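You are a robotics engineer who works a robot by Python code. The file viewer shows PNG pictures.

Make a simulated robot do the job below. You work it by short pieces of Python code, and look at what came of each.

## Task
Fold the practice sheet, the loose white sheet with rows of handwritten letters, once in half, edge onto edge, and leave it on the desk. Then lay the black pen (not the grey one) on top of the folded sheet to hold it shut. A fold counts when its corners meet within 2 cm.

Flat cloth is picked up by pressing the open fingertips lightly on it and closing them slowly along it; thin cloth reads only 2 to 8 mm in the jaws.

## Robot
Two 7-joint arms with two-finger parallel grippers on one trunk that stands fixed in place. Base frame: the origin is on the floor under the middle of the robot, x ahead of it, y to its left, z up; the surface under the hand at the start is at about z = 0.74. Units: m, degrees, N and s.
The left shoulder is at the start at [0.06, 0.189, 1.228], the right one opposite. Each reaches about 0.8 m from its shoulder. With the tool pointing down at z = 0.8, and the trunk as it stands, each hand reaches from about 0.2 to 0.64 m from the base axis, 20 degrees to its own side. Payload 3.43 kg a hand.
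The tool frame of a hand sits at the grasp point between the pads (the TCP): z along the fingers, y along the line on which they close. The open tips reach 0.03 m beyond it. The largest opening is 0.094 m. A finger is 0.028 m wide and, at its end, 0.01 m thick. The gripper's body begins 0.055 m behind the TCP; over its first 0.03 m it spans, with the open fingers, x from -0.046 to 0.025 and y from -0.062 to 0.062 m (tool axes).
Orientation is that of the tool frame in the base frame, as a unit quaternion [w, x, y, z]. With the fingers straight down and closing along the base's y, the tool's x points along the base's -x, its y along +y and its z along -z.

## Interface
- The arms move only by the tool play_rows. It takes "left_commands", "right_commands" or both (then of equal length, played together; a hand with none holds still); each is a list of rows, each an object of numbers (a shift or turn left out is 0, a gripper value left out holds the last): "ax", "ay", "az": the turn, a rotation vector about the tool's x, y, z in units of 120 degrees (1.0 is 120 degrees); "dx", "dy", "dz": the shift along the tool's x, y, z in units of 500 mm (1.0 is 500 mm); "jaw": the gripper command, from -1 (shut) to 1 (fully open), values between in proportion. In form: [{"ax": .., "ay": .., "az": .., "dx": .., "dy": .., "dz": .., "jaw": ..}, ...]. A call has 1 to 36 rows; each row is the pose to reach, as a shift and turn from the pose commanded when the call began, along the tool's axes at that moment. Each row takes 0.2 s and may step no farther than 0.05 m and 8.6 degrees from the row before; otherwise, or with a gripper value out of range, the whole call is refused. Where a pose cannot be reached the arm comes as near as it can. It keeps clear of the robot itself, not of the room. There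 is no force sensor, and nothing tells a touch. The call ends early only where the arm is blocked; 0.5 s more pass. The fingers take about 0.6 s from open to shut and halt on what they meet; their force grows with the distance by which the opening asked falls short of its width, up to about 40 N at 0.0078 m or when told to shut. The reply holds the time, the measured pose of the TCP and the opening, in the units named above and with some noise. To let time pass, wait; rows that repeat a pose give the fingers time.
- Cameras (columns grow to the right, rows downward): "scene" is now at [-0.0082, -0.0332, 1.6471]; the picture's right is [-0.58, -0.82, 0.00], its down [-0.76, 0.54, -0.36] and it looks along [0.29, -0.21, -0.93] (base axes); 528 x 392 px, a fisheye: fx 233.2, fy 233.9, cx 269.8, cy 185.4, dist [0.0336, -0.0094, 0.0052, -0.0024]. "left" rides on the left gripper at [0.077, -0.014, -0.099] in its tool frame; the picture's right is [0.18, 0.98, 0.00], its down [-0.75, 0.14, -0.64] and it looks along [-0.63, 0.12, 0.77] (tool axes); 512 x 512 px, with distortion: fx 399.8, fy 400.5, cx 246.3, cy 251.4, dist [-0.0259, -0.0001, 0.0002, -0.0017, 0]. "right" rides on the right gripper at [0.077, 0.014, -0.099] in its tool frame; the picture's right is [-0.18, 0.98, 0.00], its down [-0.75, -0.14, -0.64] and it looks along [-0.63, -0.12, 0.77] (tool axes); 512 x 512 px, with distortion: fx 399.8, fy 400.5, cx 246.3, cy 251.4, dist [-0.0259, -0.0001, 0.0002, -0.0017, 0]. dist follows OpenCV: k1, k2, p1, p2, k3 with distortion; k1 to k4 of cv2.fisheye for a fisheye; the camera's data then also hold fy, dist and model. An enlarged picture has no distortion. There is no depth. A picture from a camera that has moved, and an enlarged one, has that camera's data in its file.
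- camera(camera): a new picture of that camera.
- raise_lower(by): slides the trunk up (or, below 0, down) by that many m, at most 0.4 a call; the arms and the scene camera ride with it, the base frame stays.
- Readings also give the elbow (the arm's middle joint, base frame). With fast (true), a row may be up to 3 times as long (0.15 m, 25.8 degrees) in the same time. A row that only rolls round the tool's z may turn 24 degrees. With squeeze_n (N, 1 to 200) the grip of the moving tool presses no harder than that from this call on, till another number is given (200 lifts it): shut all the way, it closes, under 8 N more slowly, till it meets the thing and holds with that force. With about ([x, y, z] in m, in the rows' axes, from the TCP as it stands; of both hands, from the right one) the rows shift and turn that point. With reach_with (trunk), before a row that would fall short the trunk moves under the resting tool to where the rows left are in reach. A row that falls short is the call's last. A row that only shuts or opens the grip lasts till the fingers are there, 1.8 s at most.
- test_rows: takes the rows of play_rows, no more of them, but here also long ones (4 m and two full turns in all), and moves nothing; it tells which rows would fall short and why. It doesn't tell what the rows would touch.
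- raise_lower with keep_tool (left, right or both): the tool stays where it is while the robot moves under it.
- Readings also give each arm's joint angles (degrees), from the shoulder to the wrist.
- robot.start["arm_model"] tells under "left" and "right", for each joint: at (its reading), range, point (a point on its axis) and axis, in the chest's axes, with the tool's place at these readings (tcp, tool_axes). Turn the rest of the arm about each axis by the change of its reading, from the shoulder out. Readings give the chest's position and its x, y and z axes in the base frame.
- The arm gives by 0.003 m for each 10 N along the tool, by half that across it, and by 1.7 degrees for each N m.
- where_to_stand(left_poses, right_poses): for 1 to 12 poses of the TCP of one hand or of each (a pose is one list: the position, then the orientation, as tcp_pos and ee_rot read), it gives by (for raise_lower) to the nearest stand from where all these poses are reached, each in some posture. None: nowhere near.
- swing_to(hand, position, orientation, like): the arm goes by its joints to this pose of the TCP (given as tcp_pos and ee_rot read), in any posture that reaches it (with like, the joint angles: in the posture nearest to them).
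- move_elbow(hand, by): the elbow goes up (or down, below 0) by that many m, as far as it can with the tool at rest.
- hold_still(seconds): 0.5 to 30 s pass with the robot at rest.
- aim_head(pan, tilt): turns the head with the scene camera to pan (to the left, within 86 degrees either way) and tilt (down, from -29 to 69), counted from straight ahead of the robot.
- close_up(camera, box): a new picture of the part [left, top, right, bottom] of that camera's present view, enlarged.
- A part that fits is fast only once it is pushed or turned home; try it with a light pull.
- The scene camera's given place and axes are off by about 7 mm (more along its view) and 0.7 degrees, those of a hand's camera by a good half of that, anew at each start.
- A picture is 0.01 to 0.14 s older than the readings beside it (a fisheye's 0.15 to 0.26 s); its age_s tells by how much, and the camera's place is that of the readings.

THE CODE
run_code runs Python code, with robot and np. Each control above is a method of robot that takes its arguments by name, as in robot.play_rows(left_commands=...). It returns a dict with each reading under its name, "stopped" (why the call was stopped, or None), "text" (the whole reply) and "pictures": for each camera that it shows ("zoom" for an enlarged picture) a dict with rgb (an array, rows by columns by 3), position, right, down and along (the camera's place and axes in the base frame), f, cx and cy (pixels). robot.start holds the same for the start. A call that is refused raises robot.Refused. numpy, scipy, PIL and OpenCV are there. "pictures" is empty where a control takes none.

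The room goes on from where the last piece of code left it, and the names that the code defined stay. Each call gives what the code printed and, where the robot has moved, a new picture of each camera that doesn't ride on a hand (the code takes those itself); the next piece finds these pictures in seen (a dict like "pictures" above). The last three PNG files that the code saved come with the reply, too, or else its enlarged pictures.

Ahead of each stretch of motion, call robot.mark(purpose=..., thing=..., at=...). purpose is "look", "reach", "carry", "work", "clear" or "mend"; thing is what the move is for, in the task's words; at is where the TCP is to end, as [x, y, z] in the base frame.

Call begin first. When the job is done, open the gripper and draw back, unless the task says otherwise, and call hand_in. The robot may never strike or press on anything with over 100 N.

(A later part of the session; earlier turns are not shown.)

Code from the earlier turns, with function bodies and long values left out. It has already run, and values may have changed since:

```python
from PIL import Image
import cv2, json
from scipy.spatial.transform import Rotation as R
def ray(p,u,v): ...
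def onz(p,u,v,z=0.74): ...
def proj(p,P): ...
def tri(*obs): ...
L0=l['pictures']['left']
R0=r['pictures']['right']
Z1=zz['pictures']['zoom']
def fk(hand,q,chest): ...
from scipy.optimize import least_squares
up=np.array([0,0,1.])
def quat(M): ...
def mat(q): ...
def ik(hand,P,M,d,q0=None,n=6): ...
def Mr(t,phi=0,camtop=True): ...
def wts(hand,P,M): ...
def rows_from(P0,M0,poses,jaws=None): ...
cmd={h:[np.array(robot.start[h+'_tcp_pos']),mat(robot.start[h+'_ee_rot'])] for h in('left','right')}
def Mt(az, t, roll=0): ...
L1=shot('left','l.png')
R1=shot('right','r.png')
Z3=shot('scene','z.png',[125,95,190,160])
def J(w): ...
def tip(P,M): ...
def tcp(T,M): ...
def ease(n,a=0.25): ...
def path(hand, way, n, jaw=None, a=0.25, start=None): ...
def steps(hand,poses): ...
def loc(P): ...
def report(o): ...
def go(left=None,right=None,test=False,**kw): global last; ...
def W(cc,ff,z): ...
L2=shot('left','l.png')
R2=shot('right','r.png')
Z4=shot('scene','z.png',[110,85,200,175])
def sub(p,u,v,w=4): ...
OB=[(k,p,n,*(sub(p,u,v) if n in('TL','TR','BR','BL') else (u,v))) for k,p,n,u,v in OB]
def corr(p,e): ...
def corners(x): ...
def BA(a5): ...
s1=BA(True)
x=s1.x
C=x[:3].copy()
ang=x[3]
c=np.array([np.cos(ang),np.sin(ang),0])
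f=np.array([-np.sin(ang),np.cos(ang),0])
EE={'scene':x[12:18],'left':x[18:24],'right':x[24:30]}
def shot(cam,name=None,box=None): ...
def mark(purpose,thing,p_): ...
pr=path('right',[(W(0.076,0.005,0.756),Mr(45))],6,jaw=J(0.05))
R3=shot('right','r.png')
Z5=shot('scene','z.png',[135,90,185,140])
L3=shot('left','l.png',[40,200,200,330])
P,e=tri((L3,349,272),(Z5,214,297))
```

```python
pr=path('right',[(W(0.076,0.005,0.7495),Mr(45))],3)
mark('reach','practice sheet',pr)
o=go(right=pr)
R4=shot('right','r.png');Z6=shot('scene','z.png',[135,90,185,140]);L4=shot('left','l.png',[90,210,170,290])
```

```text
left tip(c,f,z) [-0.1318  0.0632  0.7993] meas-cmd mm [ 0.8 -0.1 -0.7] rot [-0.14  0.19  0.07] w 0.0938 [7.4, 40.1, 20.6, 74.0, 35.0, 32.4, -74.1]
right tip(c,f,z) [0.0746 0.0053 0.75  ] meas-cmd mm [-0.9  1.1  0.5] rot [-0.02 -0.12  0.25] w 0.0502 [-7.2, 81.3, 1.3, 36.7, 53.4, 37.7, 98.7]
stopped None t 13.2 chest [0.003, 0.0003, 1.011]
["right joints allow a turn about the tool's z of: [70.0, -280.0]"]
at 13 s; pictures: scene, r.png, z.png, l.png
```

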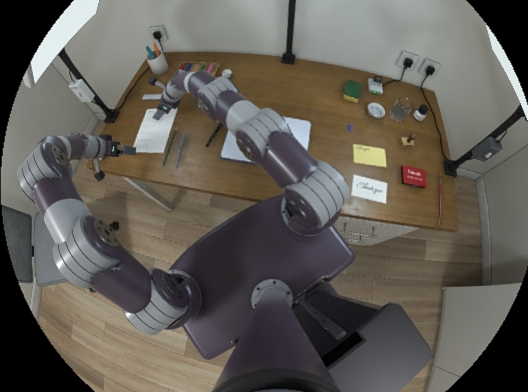

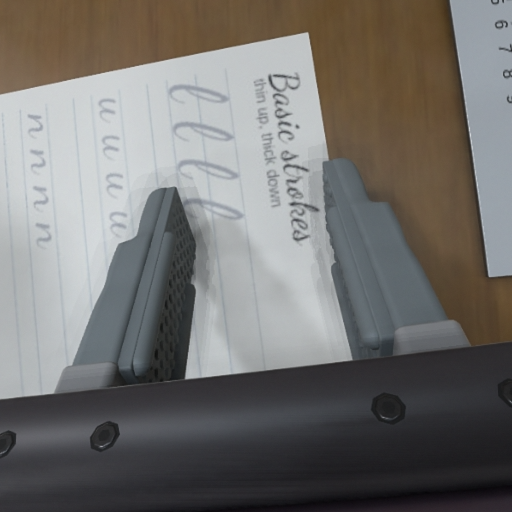

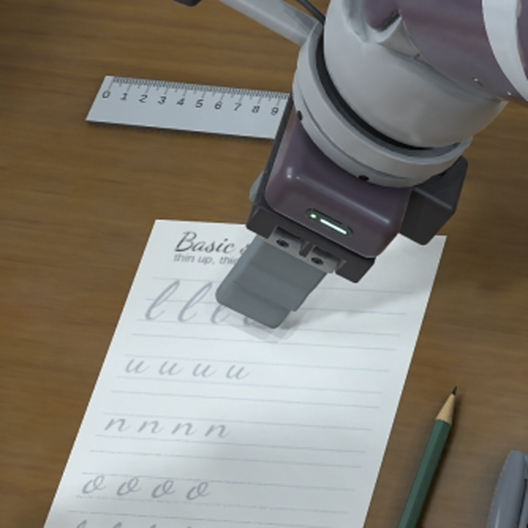

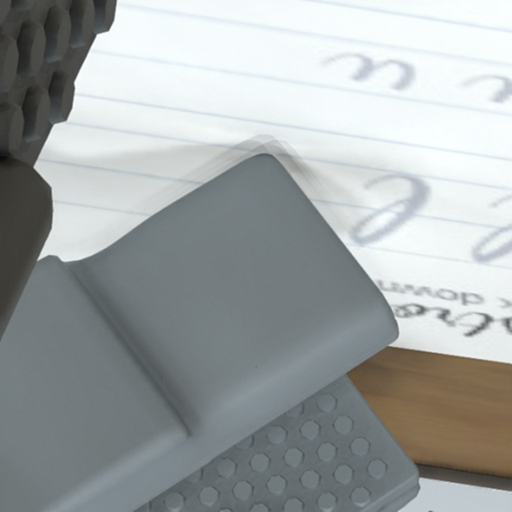

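```python
pr=path('right',[(W(0.076,0.005,0.7475),Mr(45))],2)
mark('reach','practice sheet',pr)
o=go(right=pr)
R5=shot('right','r.png');L5=shot('left','l.png',[90,210,170,290])
print(sub(R4,308,32),sub(R5,308,31))
print(loc(onz(L4,265,153,0.7438)),loc(onz(L5,265,153,0.7438)))
```

```text
left tip(c,f,z) [-0.132   0.0631  0.7995] meas-cmd mm [ 0.6 -0.1 -0.5] rot [-0.14  0.19  0.07] w 0.0938 [7.4, 40.1, 20.6, 74.0, 35.0, 32.4, -74.1]
right tip(c,f,z) [0.0749 0.0054 0.7498] meas-cmd mm [-0.7  1.   2.2] rot [ 0.08 -0.24  0.18] w 0.0502 [-7.1, 81.6, 1.2, 36.4, 53.5, 37.8, 98.7]
stopped None t 13.7 chest [0.0027, 0.0003, 1.0111]
["right joints allow a turn about the tool's z of: [70.0, -280.0]"]
(307.5448303222656, 31.712745666503906) (307.5745849609375, 31.6903133392334)
[ 0.0444 -0.0078  0.7438] [ 0.0448 -0.0081  0.7438]
at 14 s; pictures: scene, r.png, l.png
```

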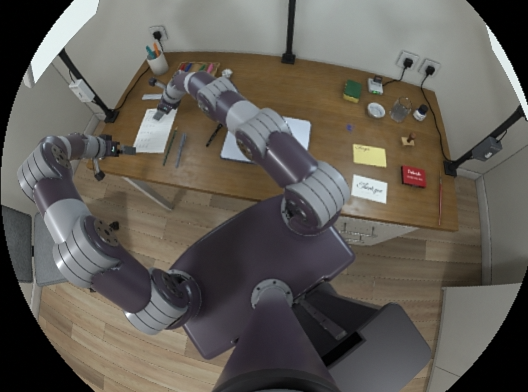

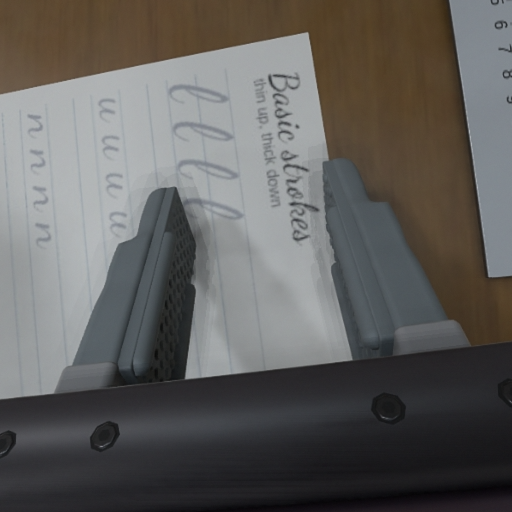

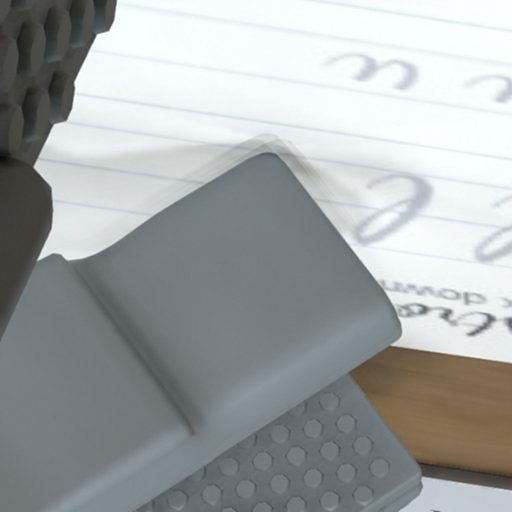

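```python
pr=path('right',[(W(0.076-0.011,0.005,0.7478),Mr(45))],7,jaw=J(0.028),a=0.1)
mark('reach','practice sheet',pr)
o=go(right=pr)
R6=shot('right','r.png');Z7=shot('scene','z.png',[125,90,190,155]);L6=shot('left','l.png',[70,170,250,350])
```

```text
left tip(c,f,z) [-0.1318  0.0631  0.7994] meas-cmd mm [ 0.7 -0.2 -0.6] rot [-0.14  0.19  0.07] w 0.0938 [7.4, 40.1, 20.6, 74.0, 34.9, 32.4, -74.1]
right tip(c,f,z) [0.064  0.0056 0.7514] meas-cmd mm [-0.5  1.2  3.6] rot [-0.13 -0.29  0.06] w 0.0274 [-8.0, 77.6, 4.3, 40.2, 56.4, 35.3, 95.6]
stopped None t 15.4 chest [0.0026, 0.0003, 1.011]
["right joints allow a turn about the tool's z of: [70.0, -280.0]"]
at 15 s; pictures: scene, r.png, z.png, l.png
```

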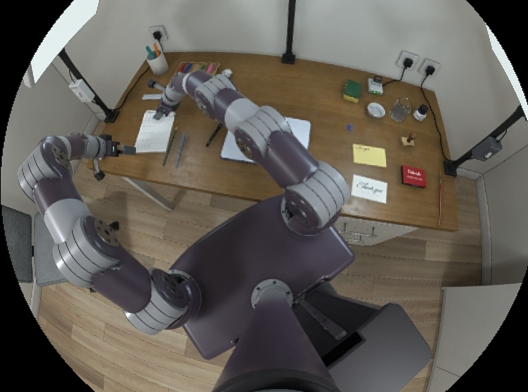

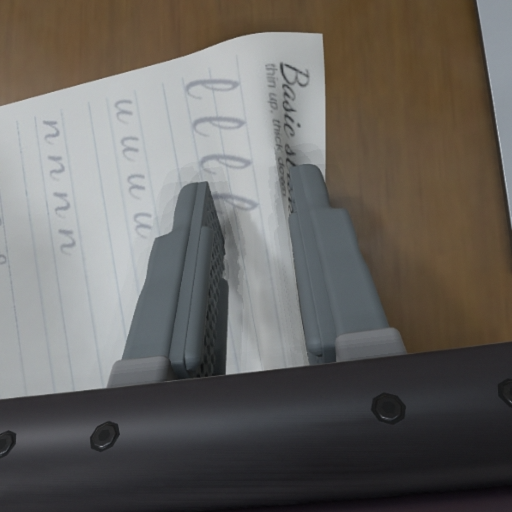

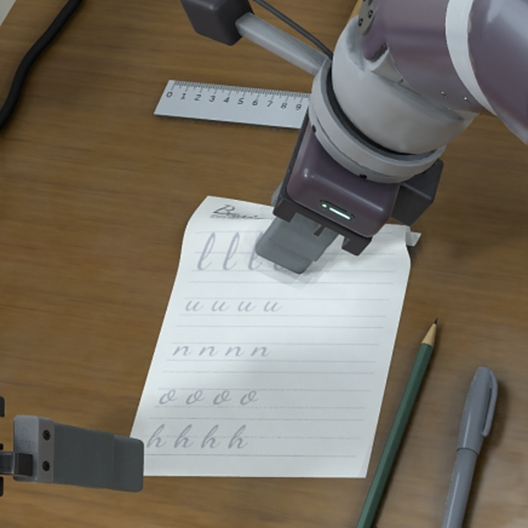

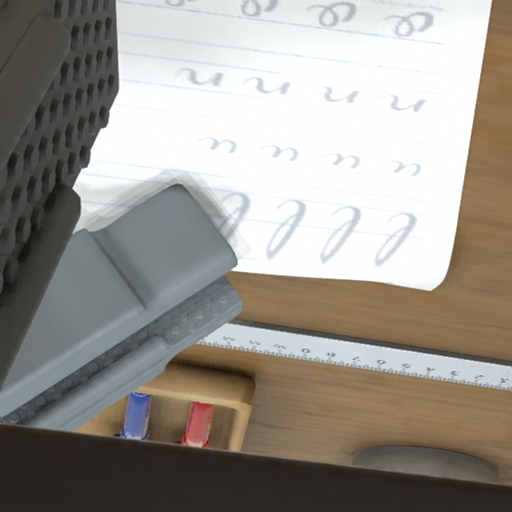

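```python
pr=path('right',[(W(0.076-0.022,0.005,0.7488),Mr(45))],7,jaw=J(0.006),a=0.1)
mark('reach','practice sheet',pr)
o=go(right=pr)
R7=shot('right','r.png');Z8=shot('scene','z.png',[125,90,190,155]);L7=shot('left','l.png',[0,60,300,360])
```

```text
left tip(c,f,z) [-0.1319  0.0632  0.7994] meas-cmd mm [ 0.7 -0.1 -0.6] rot [-0.14  0.19  0.07] w 0.0938 [7.4, 40.1, 20.6, 74.0, 34.9, 32.4, -74.1]
right tip(c,f,z) [0.054  0.0049 0.7507] meas-cmd mm [-0.3 -0.1  1.8] rot [ 0.04 -0.44 -0.17] w 0.0064 [-8.8, 73.8, 7.7, 43.6, 60.3, 33.1, 91.6]
stopped None t 17.3 chest [0.0027, 0.0003, 1.011]
["right joints allow a turn about the tool's z of: [80.0, -280.0]"]
at 17 s; pictures: scene, r.png, z.png, l.png
```

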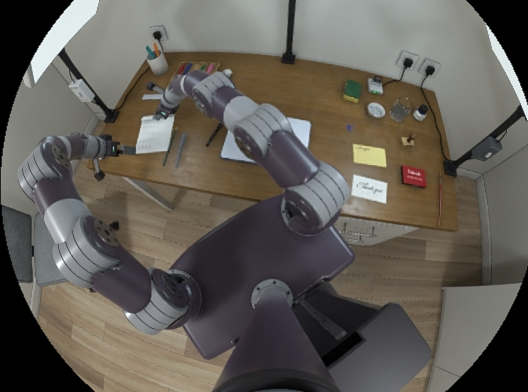

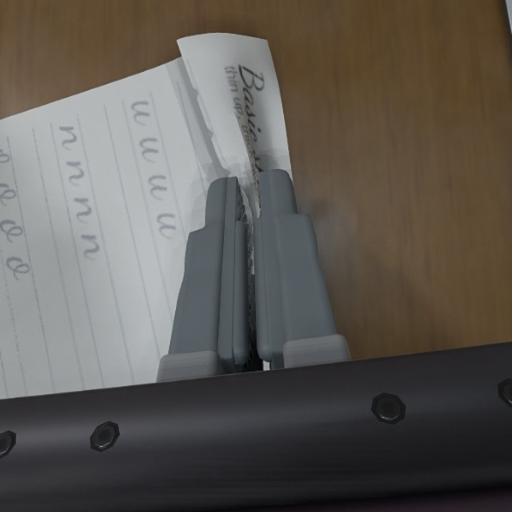

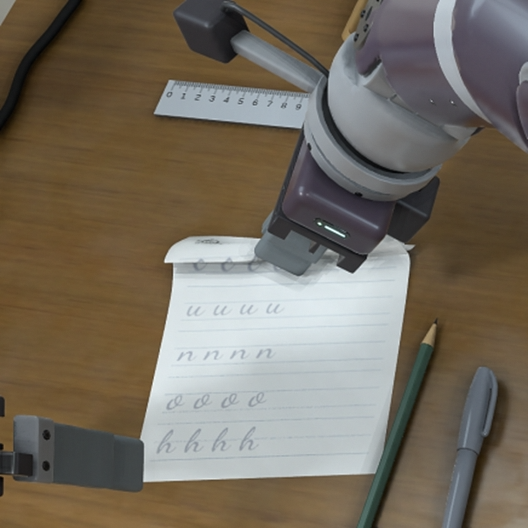

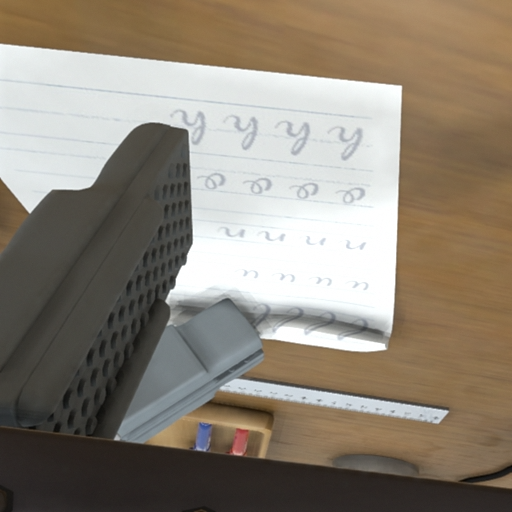

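```python
P_=cmd['right'][0]-0.002*c+0.0005*up
pr=([(P_,cmd['right'][1])]*3,[J(0.003),-1,-1])
mark('reach','practice sheet',pr)
o=go(right=pr,squeeze_n=15)
R8=shot('right','r.png',[130,10,370,250]);Z9=shot('scene','z.png',[128,105,183,160]);L8=shot('left','l.png')
```

```text
left tip(c,f,z) [-0.1319  0.0632  0.7994] meas-cmd mm [ 0.7 -0.1 -0.6] rot [-0.14  0.19  0.07] w 0.0938 [7.4, 40.1, 20.6, 74.0, 34.9, 32.4, -74.1]
right tip(c,f,z) [0.0516 0.0042 0.7505] meas-cmd mm [-1.  -0.3  1.1] rot [ 0.   -0.46 -0.07] w 0.0015 [-9.0, 73.1, 8.3, 44.1, 61.0, 32.7, 90.9]
stopped None t 18.0 chest [0.0026, 0.0003, 1.011]
["right joints allow a turn about the tool's z of: [80.0, -280.0]"]
at 18 s; pictures: scene, r.png, z.png, l.png
```

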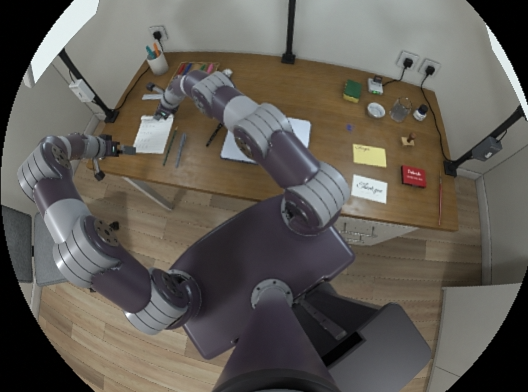

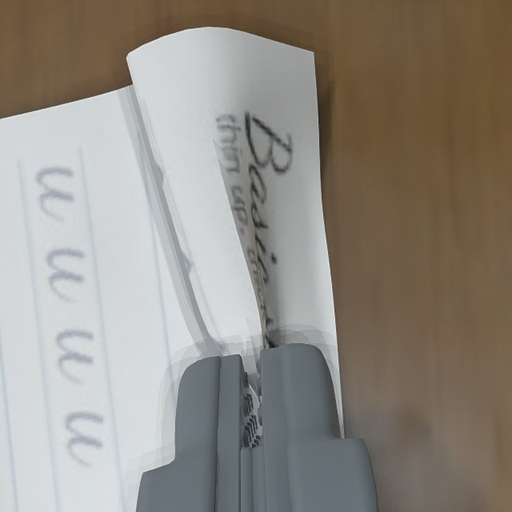

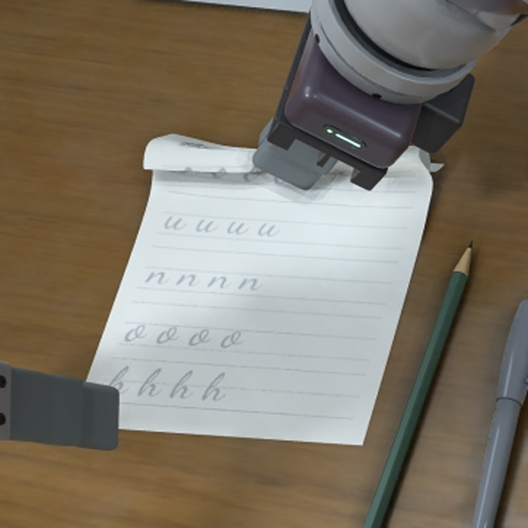

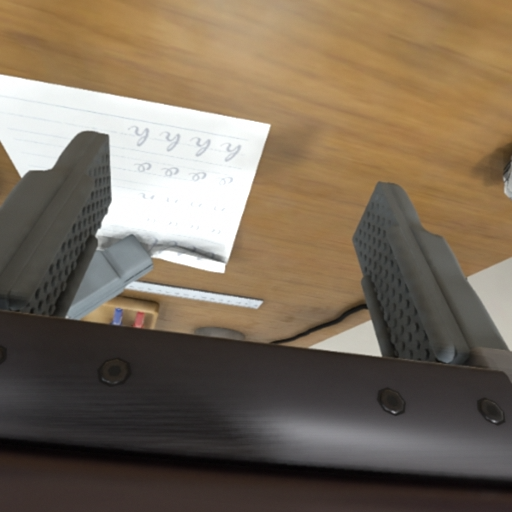

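```python
print('BL',loc(onz(L8,*sub(L8,270,124),C[2])),'BR',loc(onz(Z9,363,445,C[2])),'TL',loc(onz(R8,314,52,C[2])))
ML=Mt(np.degrees(ang),30)
pl=path('left',[(W(-0.097,0.06,0.765),ML),(W(-0.091,0.06,0.7462),ML)],10,jaw=-1)
pl=(pl[0],[max(-1,1-2*(i+1)/6) if True else None for i in range(10)])
pl=(pl[0],[max(j,J(0.004)) for j in pl[1]])
go(left=pl,test=True)
mark('reach','practice sheet',pl)
o=go(left=pl)
L9=shot('left','l.png');Z10=shot('scene','z.png',[115,100,190,175])
```

```text
BL [-0.1064  0.0748  0.7438] BR [-0.1071 -0.0735  0.7438] TL [0.07   0.0754 0.7438]
left max step (np.float64(0.009603956975102567), np.float64(0.9182878464503649))
every row is in reach
left tip(c,f,z) [-0.0926  0.0606  0.7482] meas-cmd mm [-0.9  1.4  2. ] rot [ 0.18 -0.08 -0.15] w 0.0043 [5.2, 48.4, 24.3, 65.1, 48.0, 27.8, -84.8]
right tip(c,f,z) [0.0514 0.0041 0.7505] meas-cmd mm [-1.2 -0.3  1.1] rot [ 0.05 -0.32 -0.02] w 0.0015 [-9.0, 73.1, 8.3, 44.1, 61.0, 32.7, 90.9]
stopped None t 20.3 chest [0.0024, 0.0002, 1.0111]
["left joints allow a turn about the tool's z of: [100.0, -260.0]"]
at 20 s; pictures: scene, l.png, z.png
```

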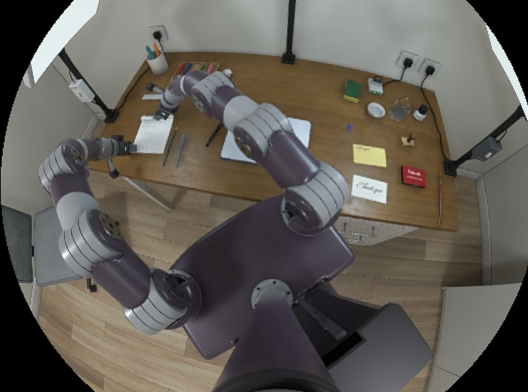

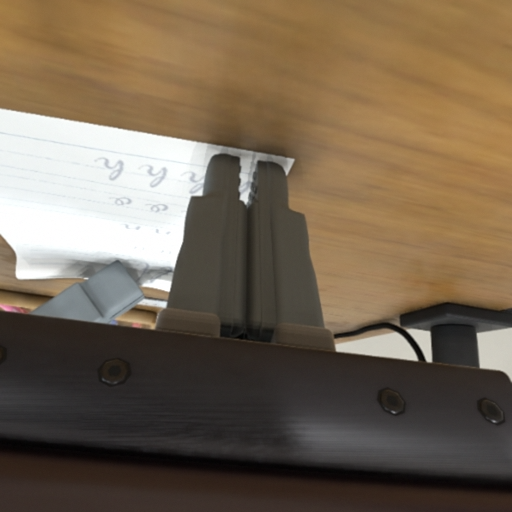

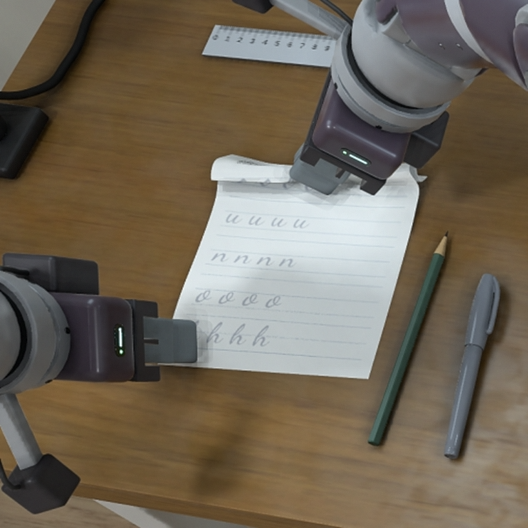

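```python
pr=path('right',[(W(0.040,0.005,0.772),Mr(45,8)),(W(0.010,0.005,0.792),Mr(45,25))],9)
go(right=pr,test=True)
mark('work','practice sheet',pr)
o=go(right=pr)
R10=shot('right','r.png');L10=shot('left','l.png');Z11=shot('scene','z.png',[115,95,190,170])
```

```text
right max step (np.float64(0.012022645024209574), np.float64(3.688524590163947))
every row is in reach
left tip(c,f,z) [-0.0925  0.0607  0.7482] meas-cmd mm [-0.8  1.5  1.9] rot [ 0.01 -0.26 -0.15] w 0.0042 [5.2, 48.5, 24.3, 65.0, 48.1, 27.8, -84.8]
right tip(c,f,z) [0.009  0.0038 0.7917] meas-cmd mm [-1.6 -0.3 -0.3] rot [ 0.01 -0.1  -0.  ] w 0.0015 [-18.8, 39.3, 53.1, 37.7, 90.5, 7.1, 50.1]
stopped None t 22.5 chest [0.0023, 0.0003, 1.011]
["right joints allow a turn about the tool's z of: [180.0, -280.0]"]
at 23 s; pictures: scene, r.png, l.png, z.png
```

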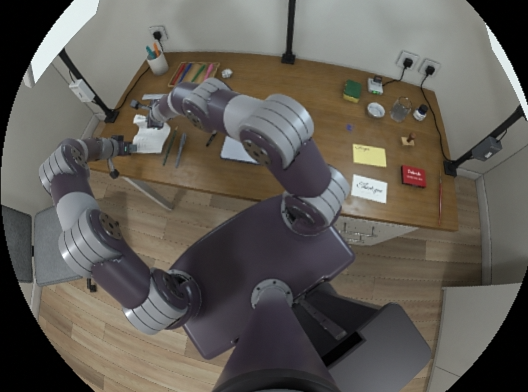

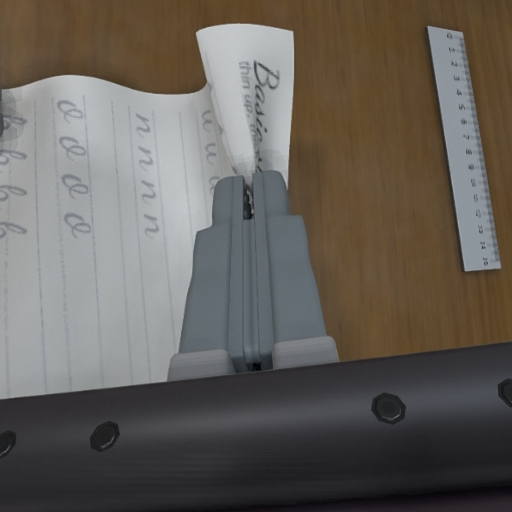

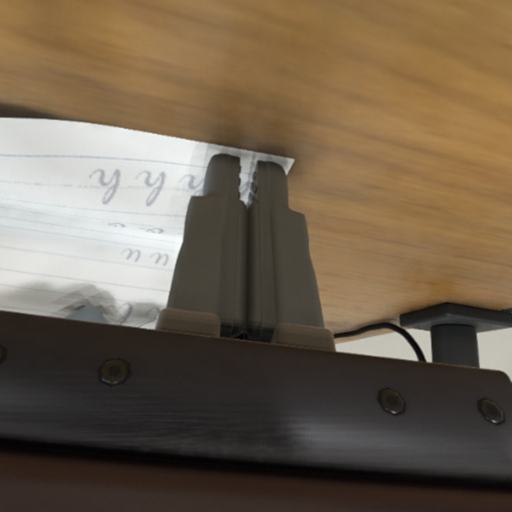

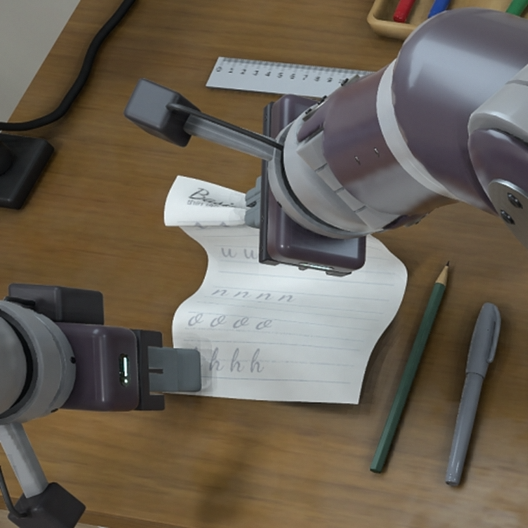

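```python
def onf(p,u,v,ff):
    o_,d_=ray(p,u,v);t=(ff-(o_-C)@f)/(d_@f);return loc(o_+t*d_)
for uv in [(5,90),(40,81),(72,75),(110,82),(150,92),(185,94),(205,87),(196,33),(225,25),(260,24),(293,31)]:
    print(uv,onf(R10,*uv,0.074))
print()
for uv in [(173,335),(178,308),(195,290),(207,268),(205,250),(190,234),(165,224),(165,205),(177,176)]:
    print(uv,onf(Z11,*uv,0.074))
print()
for uv in [(358,404),(361,375),(372,345),(392,315),(405,290),(408,268),(395,250),(370,235)]:
    print(uv,onf(Z11,*uv,-0.074))
print('TL',loc(tri((R10,293,31),(Z11,177,176))[0]),loc(tri((R10,196,33),(Z11,165,224))[0]))
Z12=shot('scene','z.png',[128,108,178,158]);L11=shot('left','l.png',[0,90,260,350])
```

```text
(5, 90) [-0.0815  0.074   0.7422]
(40, 81) [-0.0657  0.074   0.7507]
(72, 75) [-0.052   0.074   0.7565]
(110, 82) [-0.0363  0.074   0.7518]
(150, 92) [-0.0177  0.074   0.7439]
(185, 94) [-0.0002  0.074   0.743 ]
(205, 87) [0.0086 0.074  0.7505]
(196, 33) [-0.0033  0.074   0.7905]
(225, 25) [0.007  0.074  0.7966]
(260, 24) [0.0206 0.074  0.7991]
(293, 31) [0.0359 0.074  0.7969]

(173, 335) [-0.0658  0.074   0.7525]
(178, 308) [-0.0464  0.074   0.7567]
(195, 290) [-0.025   0.074   0.7479]
(207, 268) [-0.0036  0.074   0.7445]
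(205, 250) [0.0065 0.074  0.7521]
(190, 234) [0.0066 0.074  0.7699]
(165, 224) [-0.0031  0.074   0.793 ]
(165, 205) [0.0083 0.074  0.7988]
(177, 176) [0.0334 0.074  0.7983]

(358, 404) [-0.1144 -0.074   0.7592]
(361, 375) [-0.0954 -0.074   0.7653]
(372, 345) [-0.0703 -0.074   0.763 ]
(392, 315) [-0.0375 -0.074   0.7505]
(405, 290) [-0.0117 -0.074   0.7438]
(408, 268) [ 0.0044 -0.074   0.7478]
(395, 250) [ 0.0041 -0.074   0.7687]
(370, 235) [-0.0076 -0.074   0.8002]
TL [0.0378 0.0778 0.7931] [-0.0046  0.0715  0.795 ]
at 23 s; pictures: z.png, l.png
```

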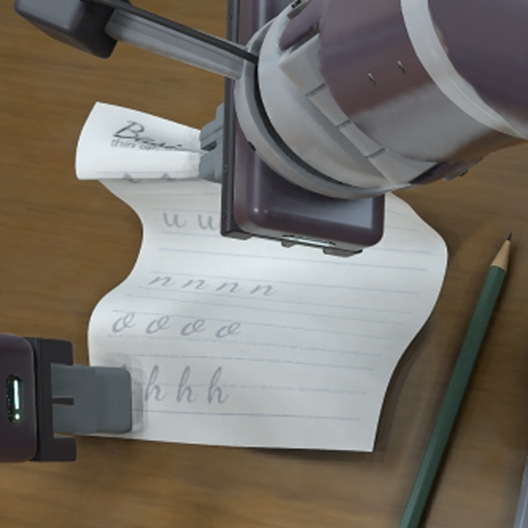

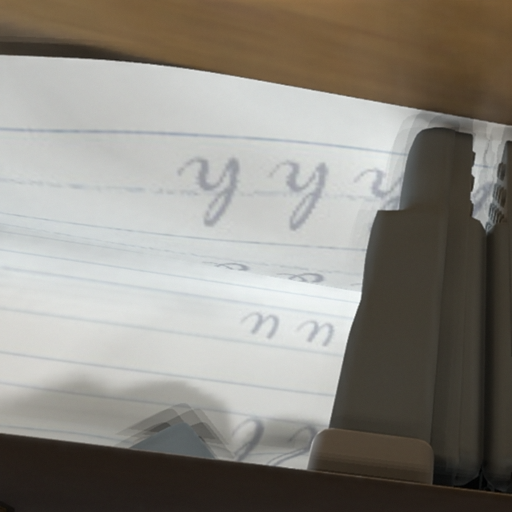

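```python
from scipy.optimize import minimize
Ls=0.151;NS=40;ds=Ls/NS
def strip(th0,cx,h,phi,Lg=0.08):
    th_end=np.radians(90+phi)
    def E(th):
        t=np.r_[0,th,th_end];dk=np.diff(t);wts_=np.r_[0.3,np.ones(NS-1),1.0]
        x=-0.1+np.cumsum(np.cos(th))*ds;y=np.cumsum(np.sin(th))*ds
        e=0.5*np.sum(wts_*dk**2)/ds;g=(wts_*dk)[:-1]/ds-(wts_*dk)[1:]/ds
        gx=np.zeros(NS);gy=np.full(NS,ds/Lg**3);e+=np.sum(y)*ds/Lg**3
        k=3e6;pen=np.minimum(y,0);e+=0.5*k*np.sum(pen**2);gy+=k*pen
        k2=1e7;e+=0.5*k2*((x[-1]-cx)**2+(y[-1]-h)**2);gx[-1]+=k2*(x[-1]-cx);gy[-1]+=k2*(y[-1]-h)
        GX=np.cumsum(gx[::-1])[::-1];GY=np.cumsum(gy[::-1])[::-1]
        return e,g+ds*(-np.sin(th)*GX+np.cos(th)*GY)
    s=minimize(E,th0,jac=True,method='BFGS',options=dict(maxiter=3000,gtol=1e-3))
    th=s.x;x=-0.1+np.cumsum(np.cos(th))*ds;y=np.cumsum(np.sin(th))*ds
    return th,np.r_[-0.1,x],np.r_[0,y],(1e7*(x[-1]-cx),1e7*(y[-1]-h))
def simpath(ways,name):
    img=np.full((len(ways)*260,1000,3),255,np.uint8)
    for j,way in enumerate(ways):
        th=np.zeros(NS)+0.001;way=np.array(way,float)
        for i in range(len(way)-1):
            for s_ in np.linspace(0,1,7)[1:]:
                w_=way[i]+(way[i+1]-way[i])*s_;th,x,y,F=strip(th,*w_)
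            print(j,w_,'H,P',np.round(F))
            pts=np.c_[500+x*2800,j*260+245-y*2800].astype(np.int32)
            cv2.polylines(img,[pts],False,[(200,0,0),(0,150,0),(0,0,200),(150,0,150),(0,150,150),(150,150,0),(0,0,0)][i%7],1,cv2.LINE_AA)
    Image.fromarray(img).save(name)
b=[(0.049,0.003,0),(0.040,0.022,8),(0.011,0.043,25)]
simpath([b+[(-0.02,0.045,40),(-0.05,0.035,45),(-0.05,0.005,24)],
 b+[(-0.005,0.065,50),(-0.03,0.075,70),(-0.055,0.06,70),(-0.055,0.035,48),(-0.05,0.005,24)],
 b+[(-0.005,0.07,45),(-0.04,0.085,60),(-0.075,0.065,60),(-0.07,0.035,48),(-0.05,0.005,24)]],'z.png')
```

```text
0 [0.04  0.022 8.   ] H,P [-1043.   929.]
0 [ 0.011  0.043 25.   ] H,P [1302. 1952.]
0 [-0.02   0.045 40.   ] H,P [ 956. 2769.]
0 [-0.05   0.035 45.   ] H,P [ 147. 3187.]
0 [-0.05   0.005 24.   ] H,P [-2220.  5647.]
1 [0.04  0.022 8.   ] H,P [-1043.   929.]
1 [ 0.011  0.043 25.   ] H,P [1302. 1952.]
1 [-0.005  0.065 50.   ] H,P [-196.  140.]
1 [-0.03   0.075 70.   ] H,P [-147.   99.]
1 [-0.055  0.06  70.   ] H,P [226. 967.]
1 [-0.055  0.035 48.   ] H,P [  78. 2938.]
1 [-0.05   0.005 24.   ] H,P [-2220.  5647.]
2 [0.04  0.022 8.   ] H,P [-1043.   929.]
2 [ 0.011  0.043 25.   ] H,P [1302. 1952.]
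2 [-0.005  0.07  45.   ] H,P [-222.   30.]
2 [-0.04   0.085 60.   ] H,P [  9. 112.]
2 [-0.075  0.065 60.   ] H,P [249. 972.]
2 [-0.07   0.035 48.   ] H,P [ -55. 2487.]
2 [-0.05   0.005 24.   ] H,P [-2220.  5647.]
at 23 s; pictures: z.png
```

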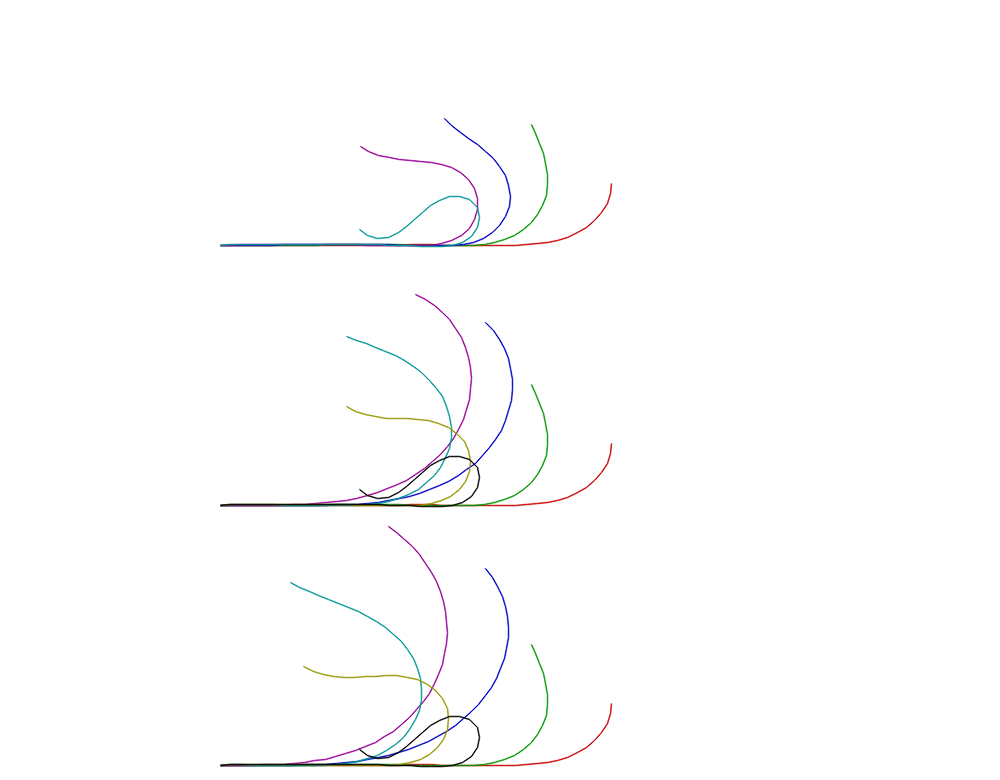

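```python
def ex(cx,h,phi,ff=0.005):
    ph=np.radians(phi);return (W(cx-0.0078*np.sin(ph),ff,0.7425+h+0.0078*np.cos(ph)),Mr(45,phi))
simpath([b+[(0.0,0.06,38),(-0.025,0.068,50),(-0.048,0.058,52),(-0.054,0.035,44),(-0.054,0.018,32),(-0.054,0.005,20)]],'z.png')
pr=path('right',[ex(0.0,0.06,38),ex(-0.025,0.068,50),ex(-0.048,0.058,52),ex(-0.054,0.038,45)],14)
go(right=pr,test=True)
# camera housing of the right hand, in its tool frame
Pn,Mn=cmd['right']
for uv in [(155,112),(125,115),(140,80),(198,112),(185,147)]:
    o_,d_=ray(Z11,*uv);o_=Mn.T@(o_-Pn);d_=Mn.T@d_;t=(0.014-o_[1])/d_[1];print(uv,o_+t*d_)
for p_ in pr[0][::2]: print(loc(p_[0]+p_[1]@np.array([0.1,0.014,-0.105])))
```

```text
0 [0.04  0.022 8.   ] H,P [-1043.   929.]
0 [ 0.011  0.043 25.   ] H,P [1302. 1952.]
0 [ 0.    0.06 38.  ] H,P [120. 415.]
0 [-0.025  0.068 50.   ] H,P [262. 580.]
0 [-0.048  0.058 52.   ] H,P [ 430. 1415.]
0 [-0.054  0.035 44.   ] H,P [  91. 3081.]
0 [-0.054  0.018 32.   ] H,P [-875. 4538.]
0 [-0.054  0.005 20.   ] H,P [-2184.  5329.]
right max step (np.float64(0.01602115285208676), np.float64(3.665772026076385))
every row is in reach
(155, 112) [ 0.0903  0.014  -0.1259]
(125, 115) [ 0.1006  0.014  -0.1038]
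(140, 80) [ 0.1052  0.014  -0.1829]
(198, 112) [ 0.0745  0.014  -0.1477]
(185, 147) [ 0.065   0.014  -0.0582]
[-0.0493 -0.0197  0.9488]
[-0.0641 -0.0197  0.9505]
[-0.0923 -0.0197  0.9489]
[-0.1231 -0.0197  0.9421]
[-0.1562 -0.0197  0.931 ]
[-0.1745 -0.0197  0.9183]
[-0.1682 -0.0197  0.9142]
at 23 s; pictures: scene, z.png
```

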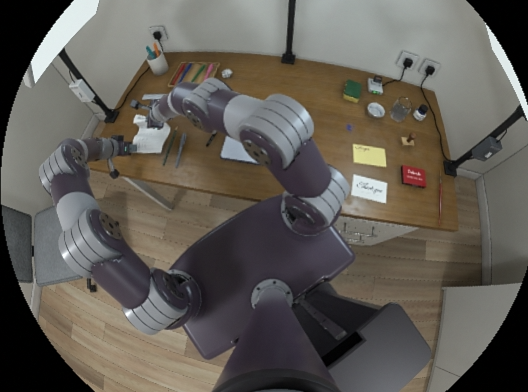

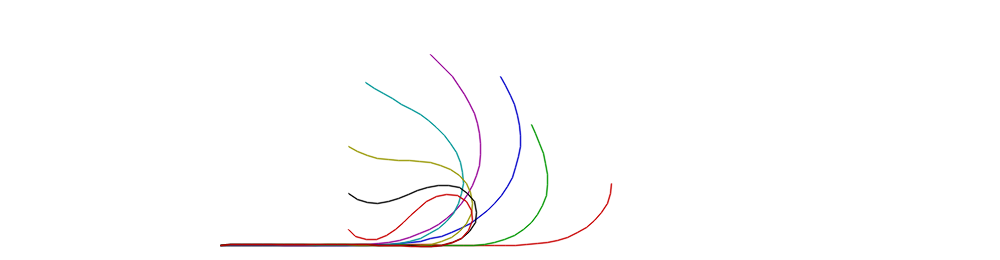

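```python
pr=path('right',[ex(0.0,0.06,38),ex(-0.025,0.068,50),ex(-0.047,0.059,52),ex(-0.054,0.044,48)],13)
mark('work','practice sheet',pr)
o=go(right=pr)
R12=shot('right','r.png');L12=shot('left','l.png');Z13=shot('scene','z.png',[115,100,190,175])
```

```text
left tip(c,f,z) [-0.0925  0.0607  0.7482] meas-cmd mm [-0.9  1.5  1.9] rot [ 0.01 -0.26 -0.15] w 0.0043 [5.2, 48.8, 24.5, 64.7, 48.4, 27.7, -85.2]
right tip(c,f,z) [-0.0607  0.0036  0.793 ] meas-cmd mm [-1.5 -0.6  1.4] rot [-0.21  0.17  0.3 ] w 0.0015 [-32.5, 30.3, 92.9, 2.4, 69.3, -16.9, 62.6]
stopped None t 25.6 chest [0.0023, 0.0002, 1.0132]
["right joints allow a turn about the tool's z of: [110.0, -280.0]"]
at 26 s; pictures: scene, r.png, l.png, z.png
```

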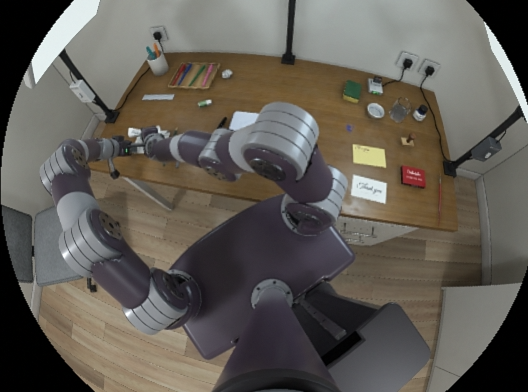

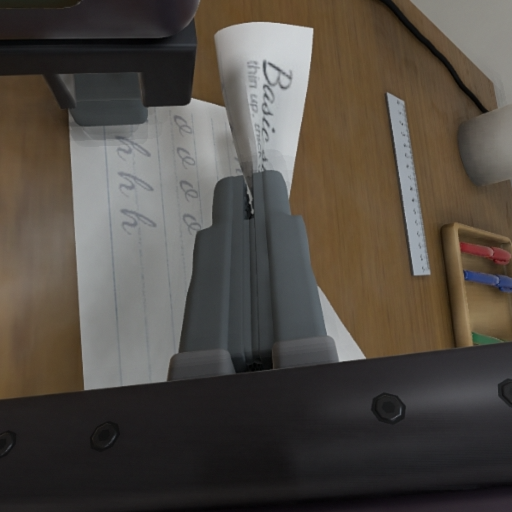

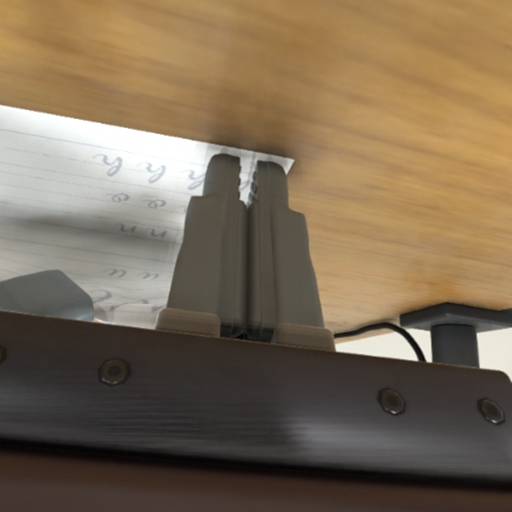

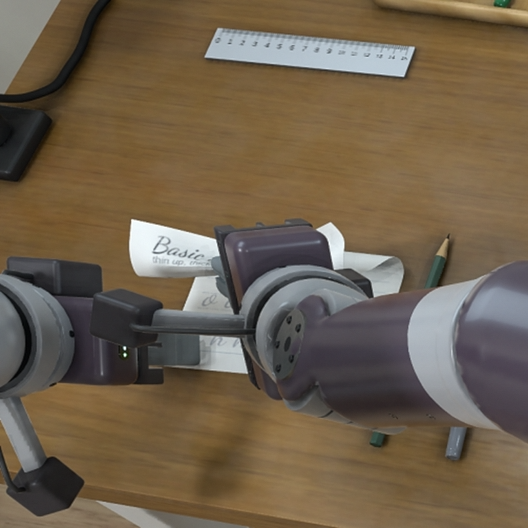

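```python
P,e=tri((R12,313,29),(Z13,131,220));print('TL',loc(P),e)
for uv in [(215,35),(235,24),(260,22),(290,24)]: print(uv,onf(R12,*uv,0.074))
for uv in [(131,220),(130,255),(138,276),(195,278)]: print(uv,onf(Z13,*uv,0.074))
for uv in [(330,223),(345,240),(343,252),(375,255),(398,259),(404,272),(400,292),(358,275)]: print(uv,onf(Z13,*uv,-0.074))
print('near edge',loc(onz(R12,69,110,C[2])),loc(onz(R12,84,388,C[2])),'left edge',loc(onz(R12,192,98,C[2])),loc(onz(R12,224,106,C[2])))
Z14=shot('scene','z.png',[128,118,182,172]);L13=shot('left','l.png',[0,150,200,350])
```

```text
TL [-0.0414  0.0663  0.8189] [np.float64(0.0004086956956271217), np.float64(0.0004086956956270175)]
(215, 35) [-0.0639  0.074   0.7879]
(235, 24) [-0.0611  0.074   0.7972]
(260, 22) [-0.0533  0.074   0.8032]
(290, 24) [-0.0419  0.074   0.8087]
(131, 220) [-0.0359  0.074   0.8109]
(130, 255) [-0.0566  0.074   0.8015]
(138, 276) [-0.0646  0.074   0.7894]
(195, 278) [-0.0337  0.074   0.7424]
(330, 223) [-0.0457 -0.074   0.8344]
(345, 240) [-0.0446 -0.074   0.8154]
(343, 252) [-0.0526 -0.074   0.8137]
(375, 255) [-0.0311 -0.074   0.7806]
(398, 259) [-0.0154 -0.074   0.754 ]
(404, 272) [-0.0183 -0.074   0.7426]
(400, 292) [-0.0338 -0.074   0.7406]
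(358, 275) [-0.0551 -0.074   0.7919]
near edge [-0.1084  0.0524  0.7438] [-0.1113 -0.0568  0.7438] left edge [-0.0467  0.0718  0.7438] [-0.026   0.0721  0.7438]
at 26 s; pictures: z.png, l.png
```

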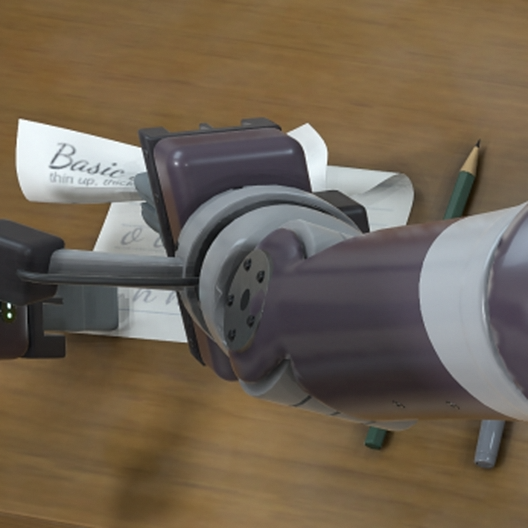

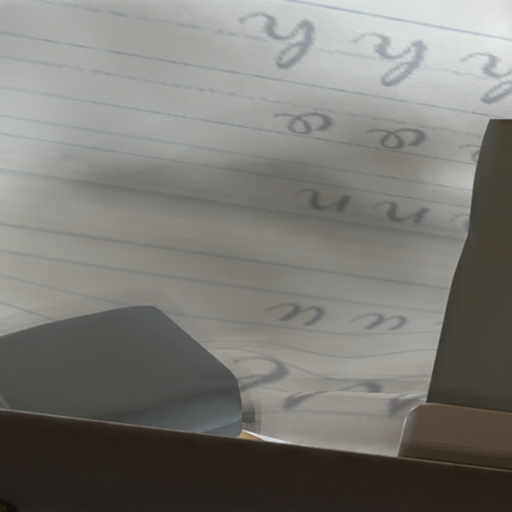

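```python
pr=path('right',[ex(-0.055,0.022,34),ex(-0.055,0.003,21)],10)
go(right=pr,test=True)
mark('work','practice sheet',pr)
o=go(right=pr)
R14=shot('right','r.png');L14=shot('left','l.png');Z15=shot('scene','z.png',[125,112,185,172])
```

```text
right max step (np.float64(0.004675419311679515), np.float64(3.5526315789473815))
every row is in reach
left tip(c,f,z) [-0.0926  0.0607  0.7482] meas-cmd mm [-0.9  1.6  1.9] rot [ 0.03 -0.18 -0.2 ] w 0.0042 [5.2, 47.9, 27.4, 62.3, 47.8, 27.9, -84.5]
right tip(c,f,z) [-0.0592  0.0041  0.7537] meas-cmd mm [-1.6  0.2  1. ] rot [-0.15  0.1   0.17] w 0.0015 [-24.7, 35.8, 74.0, 20.2, 72.5, 5.2, 74.6]
stopped None t 27.8 chest [0.0025, 0.0005, 1.0161]
["right joints allow a turn about the tool's z of: [180.0, -290.0]"]
at 28 s; pictures: scene, r.png, l.png, z.png
```

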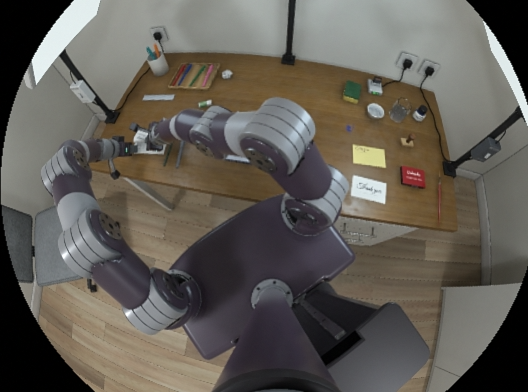

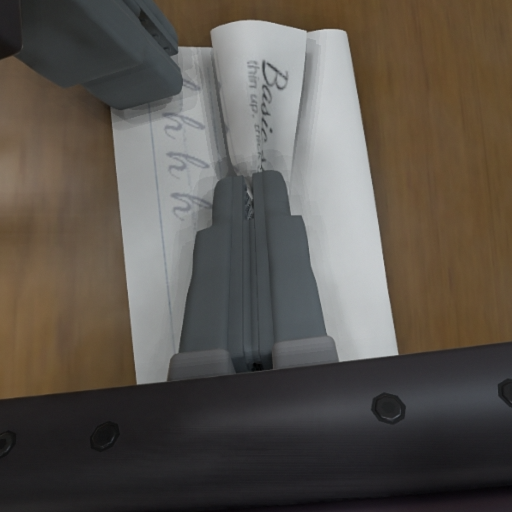

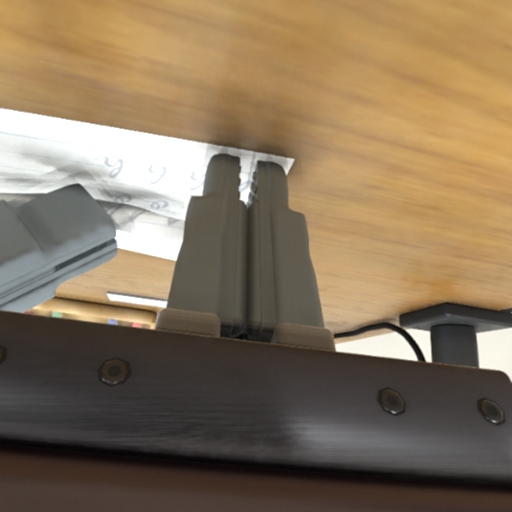

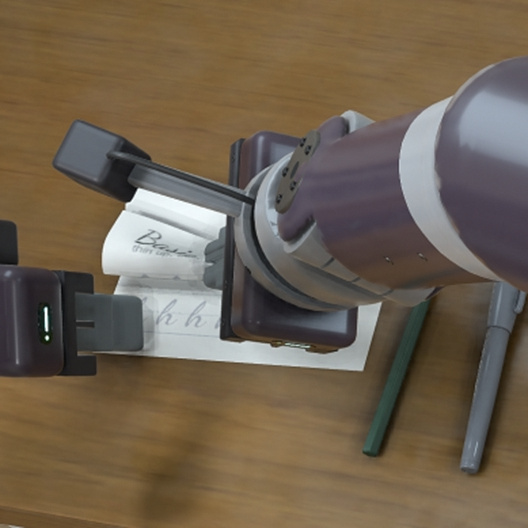

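```python
print('near edge',loc(onz(R14,111,110,C[2])),loc(onz(R14,137,382,C[2])))
for z_ in (0.748,0.755): print('loop',loc(onz(R14,348,34,z_)),loc(onz(R14,398,352,z_)))
for uv in [(211,31),(225,23),(245,20),(275,24),(307,31),(320,30),(335,29),(346,31),(190,47)]: print(uv,onf(R14,*uv,0.074))
for uv in [(103,270),(103,250),(112,228),(125,210),(131,200),(139,188)]: print(uv,onf(Z15,*uv,0.074))
print('TL',loc(tri((R14,307,31),(Z15,125,210))[0]),'BR',loc(onz(Z15,364,371,C[2])))
R15=shot('right','r.png',[170,0,370,200]);L15=shot('left','l.png',[20,120,220,320]);Z16=shot('scene','z.png',[132,128,162,158])
```

```text
near edge [-0.1055  0.0467  0.7438] [-0.1056 -0.0553  0.7438]
loop [-0.0012  0.0795  0.748 ] [-0.0021 -0.0607  0.748 ]
loop [-0.0058  0.0744  0.755 ] [-0.0066 -0.0592  0.755 ]
(211, 31) [-0.0649  0.074   0.7538]
(225, 23) [-0.0602  0.074   0.7588]
(245, 20) [-0.0528  0.074   0.761 ]
(275, 24) [-0.0402  0.074   0.7595]
(307, 31) [-0.0253  0.074   0.7562]
(320, 30) [-0.0199  0.074   0.7572]
(335, 29) [-0.0136  0.074   0.7583]
(346, 31) [-0.008   0.074   0.7574]
(190, 47) [-0.0721  0.074   0.7432]
(103, 270) [-0.0639  0.074   0.7566]
(103, 250) [-0.0545  0.074   0.7614]
(112, 228) [-0.0401  0.074   0.7609]
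(125, 210) [-0.0256  0.074   0.7568]
(131, 200) [-0.0179  0.074   0.7553]
(139, 188) [-0.0083  0.074   0.7529]
TL [-0.0262  0.073   0.7578] BR [-0.108  -0.0742  0.7438]
at 28 s; pictures: r.png, l.png, z.png
```

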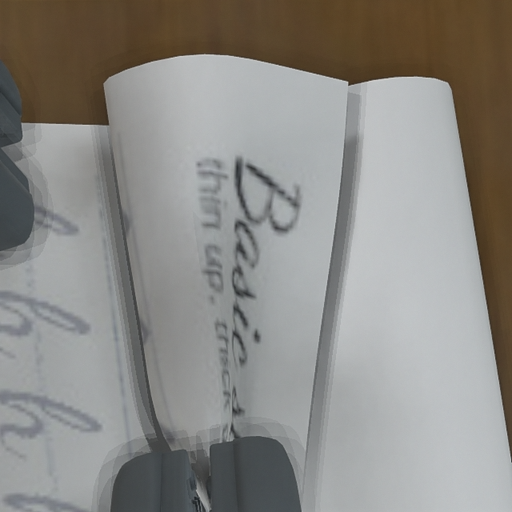

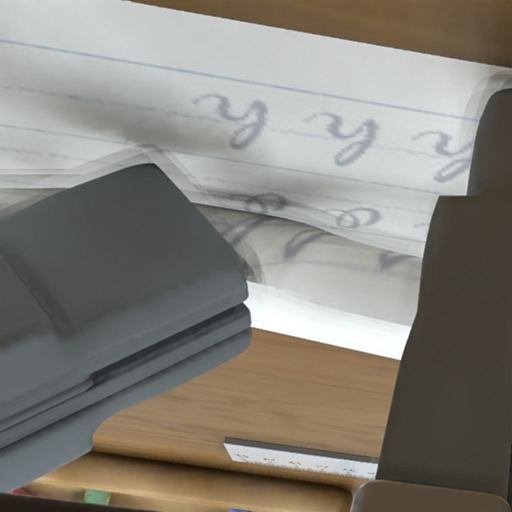

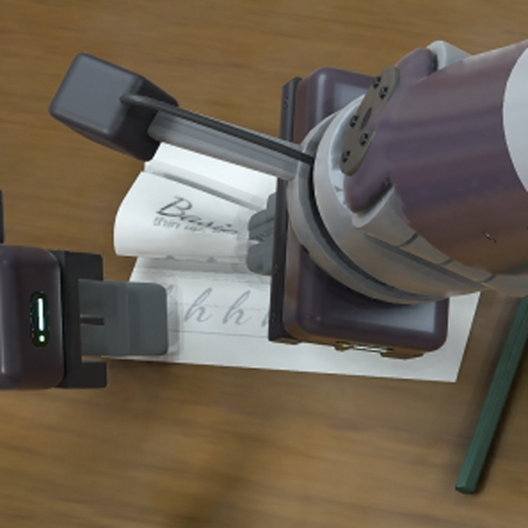

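```python
ML2=Mt(np.degrees(ang),27)
pl=path('left',[(W(-0.086,0.06,0.770),ML),(W(-0.045,0.056,0.782),ML2),(W(-0.006,0.05,0.772),ML2),(W(-0.002,0.05,0.7468),ML2)],14)
go(left=pl,test=True)
mark('work','practice sheet',pl)
o=go(left=pl)
R16=shot('right','r.png');L16=shot('left','l.png');Z17=shot('scene','z.png',[115,105,190,180])
```

```text
left max step (np.float64(0.015169310536471343), np.float64(0.8826190351578991))
every row is in reach
left tip(c,f,z) [-0.0023  0.0497  0.7455] meas-cmd mm [-0.4  0.1 -1.3] rot [-0.11  0.03 -0.1 ] w 0.0043 [-2.6, 68.8, 9.2, 44.1, 25.7, 38.5, -54.0]
right tip(c,f,z) [-0.0596  0.0041  0.7541] meas-cmd mm [-2.   0.4  1.3] rot [-0.05 -0.04  0.13] w 0.0015 [-24.8, 35.6, 74.2, 20.2, 72.5, 5.0, 74.6]
stopped None t 30.9 chest [0.0028, 0.0004, 1.0162]
["left joints allow a turn about the tool's z of: [120.0, -220.0]"]
at 31 s; pictures: scene, r.png, l.png, z.png
```

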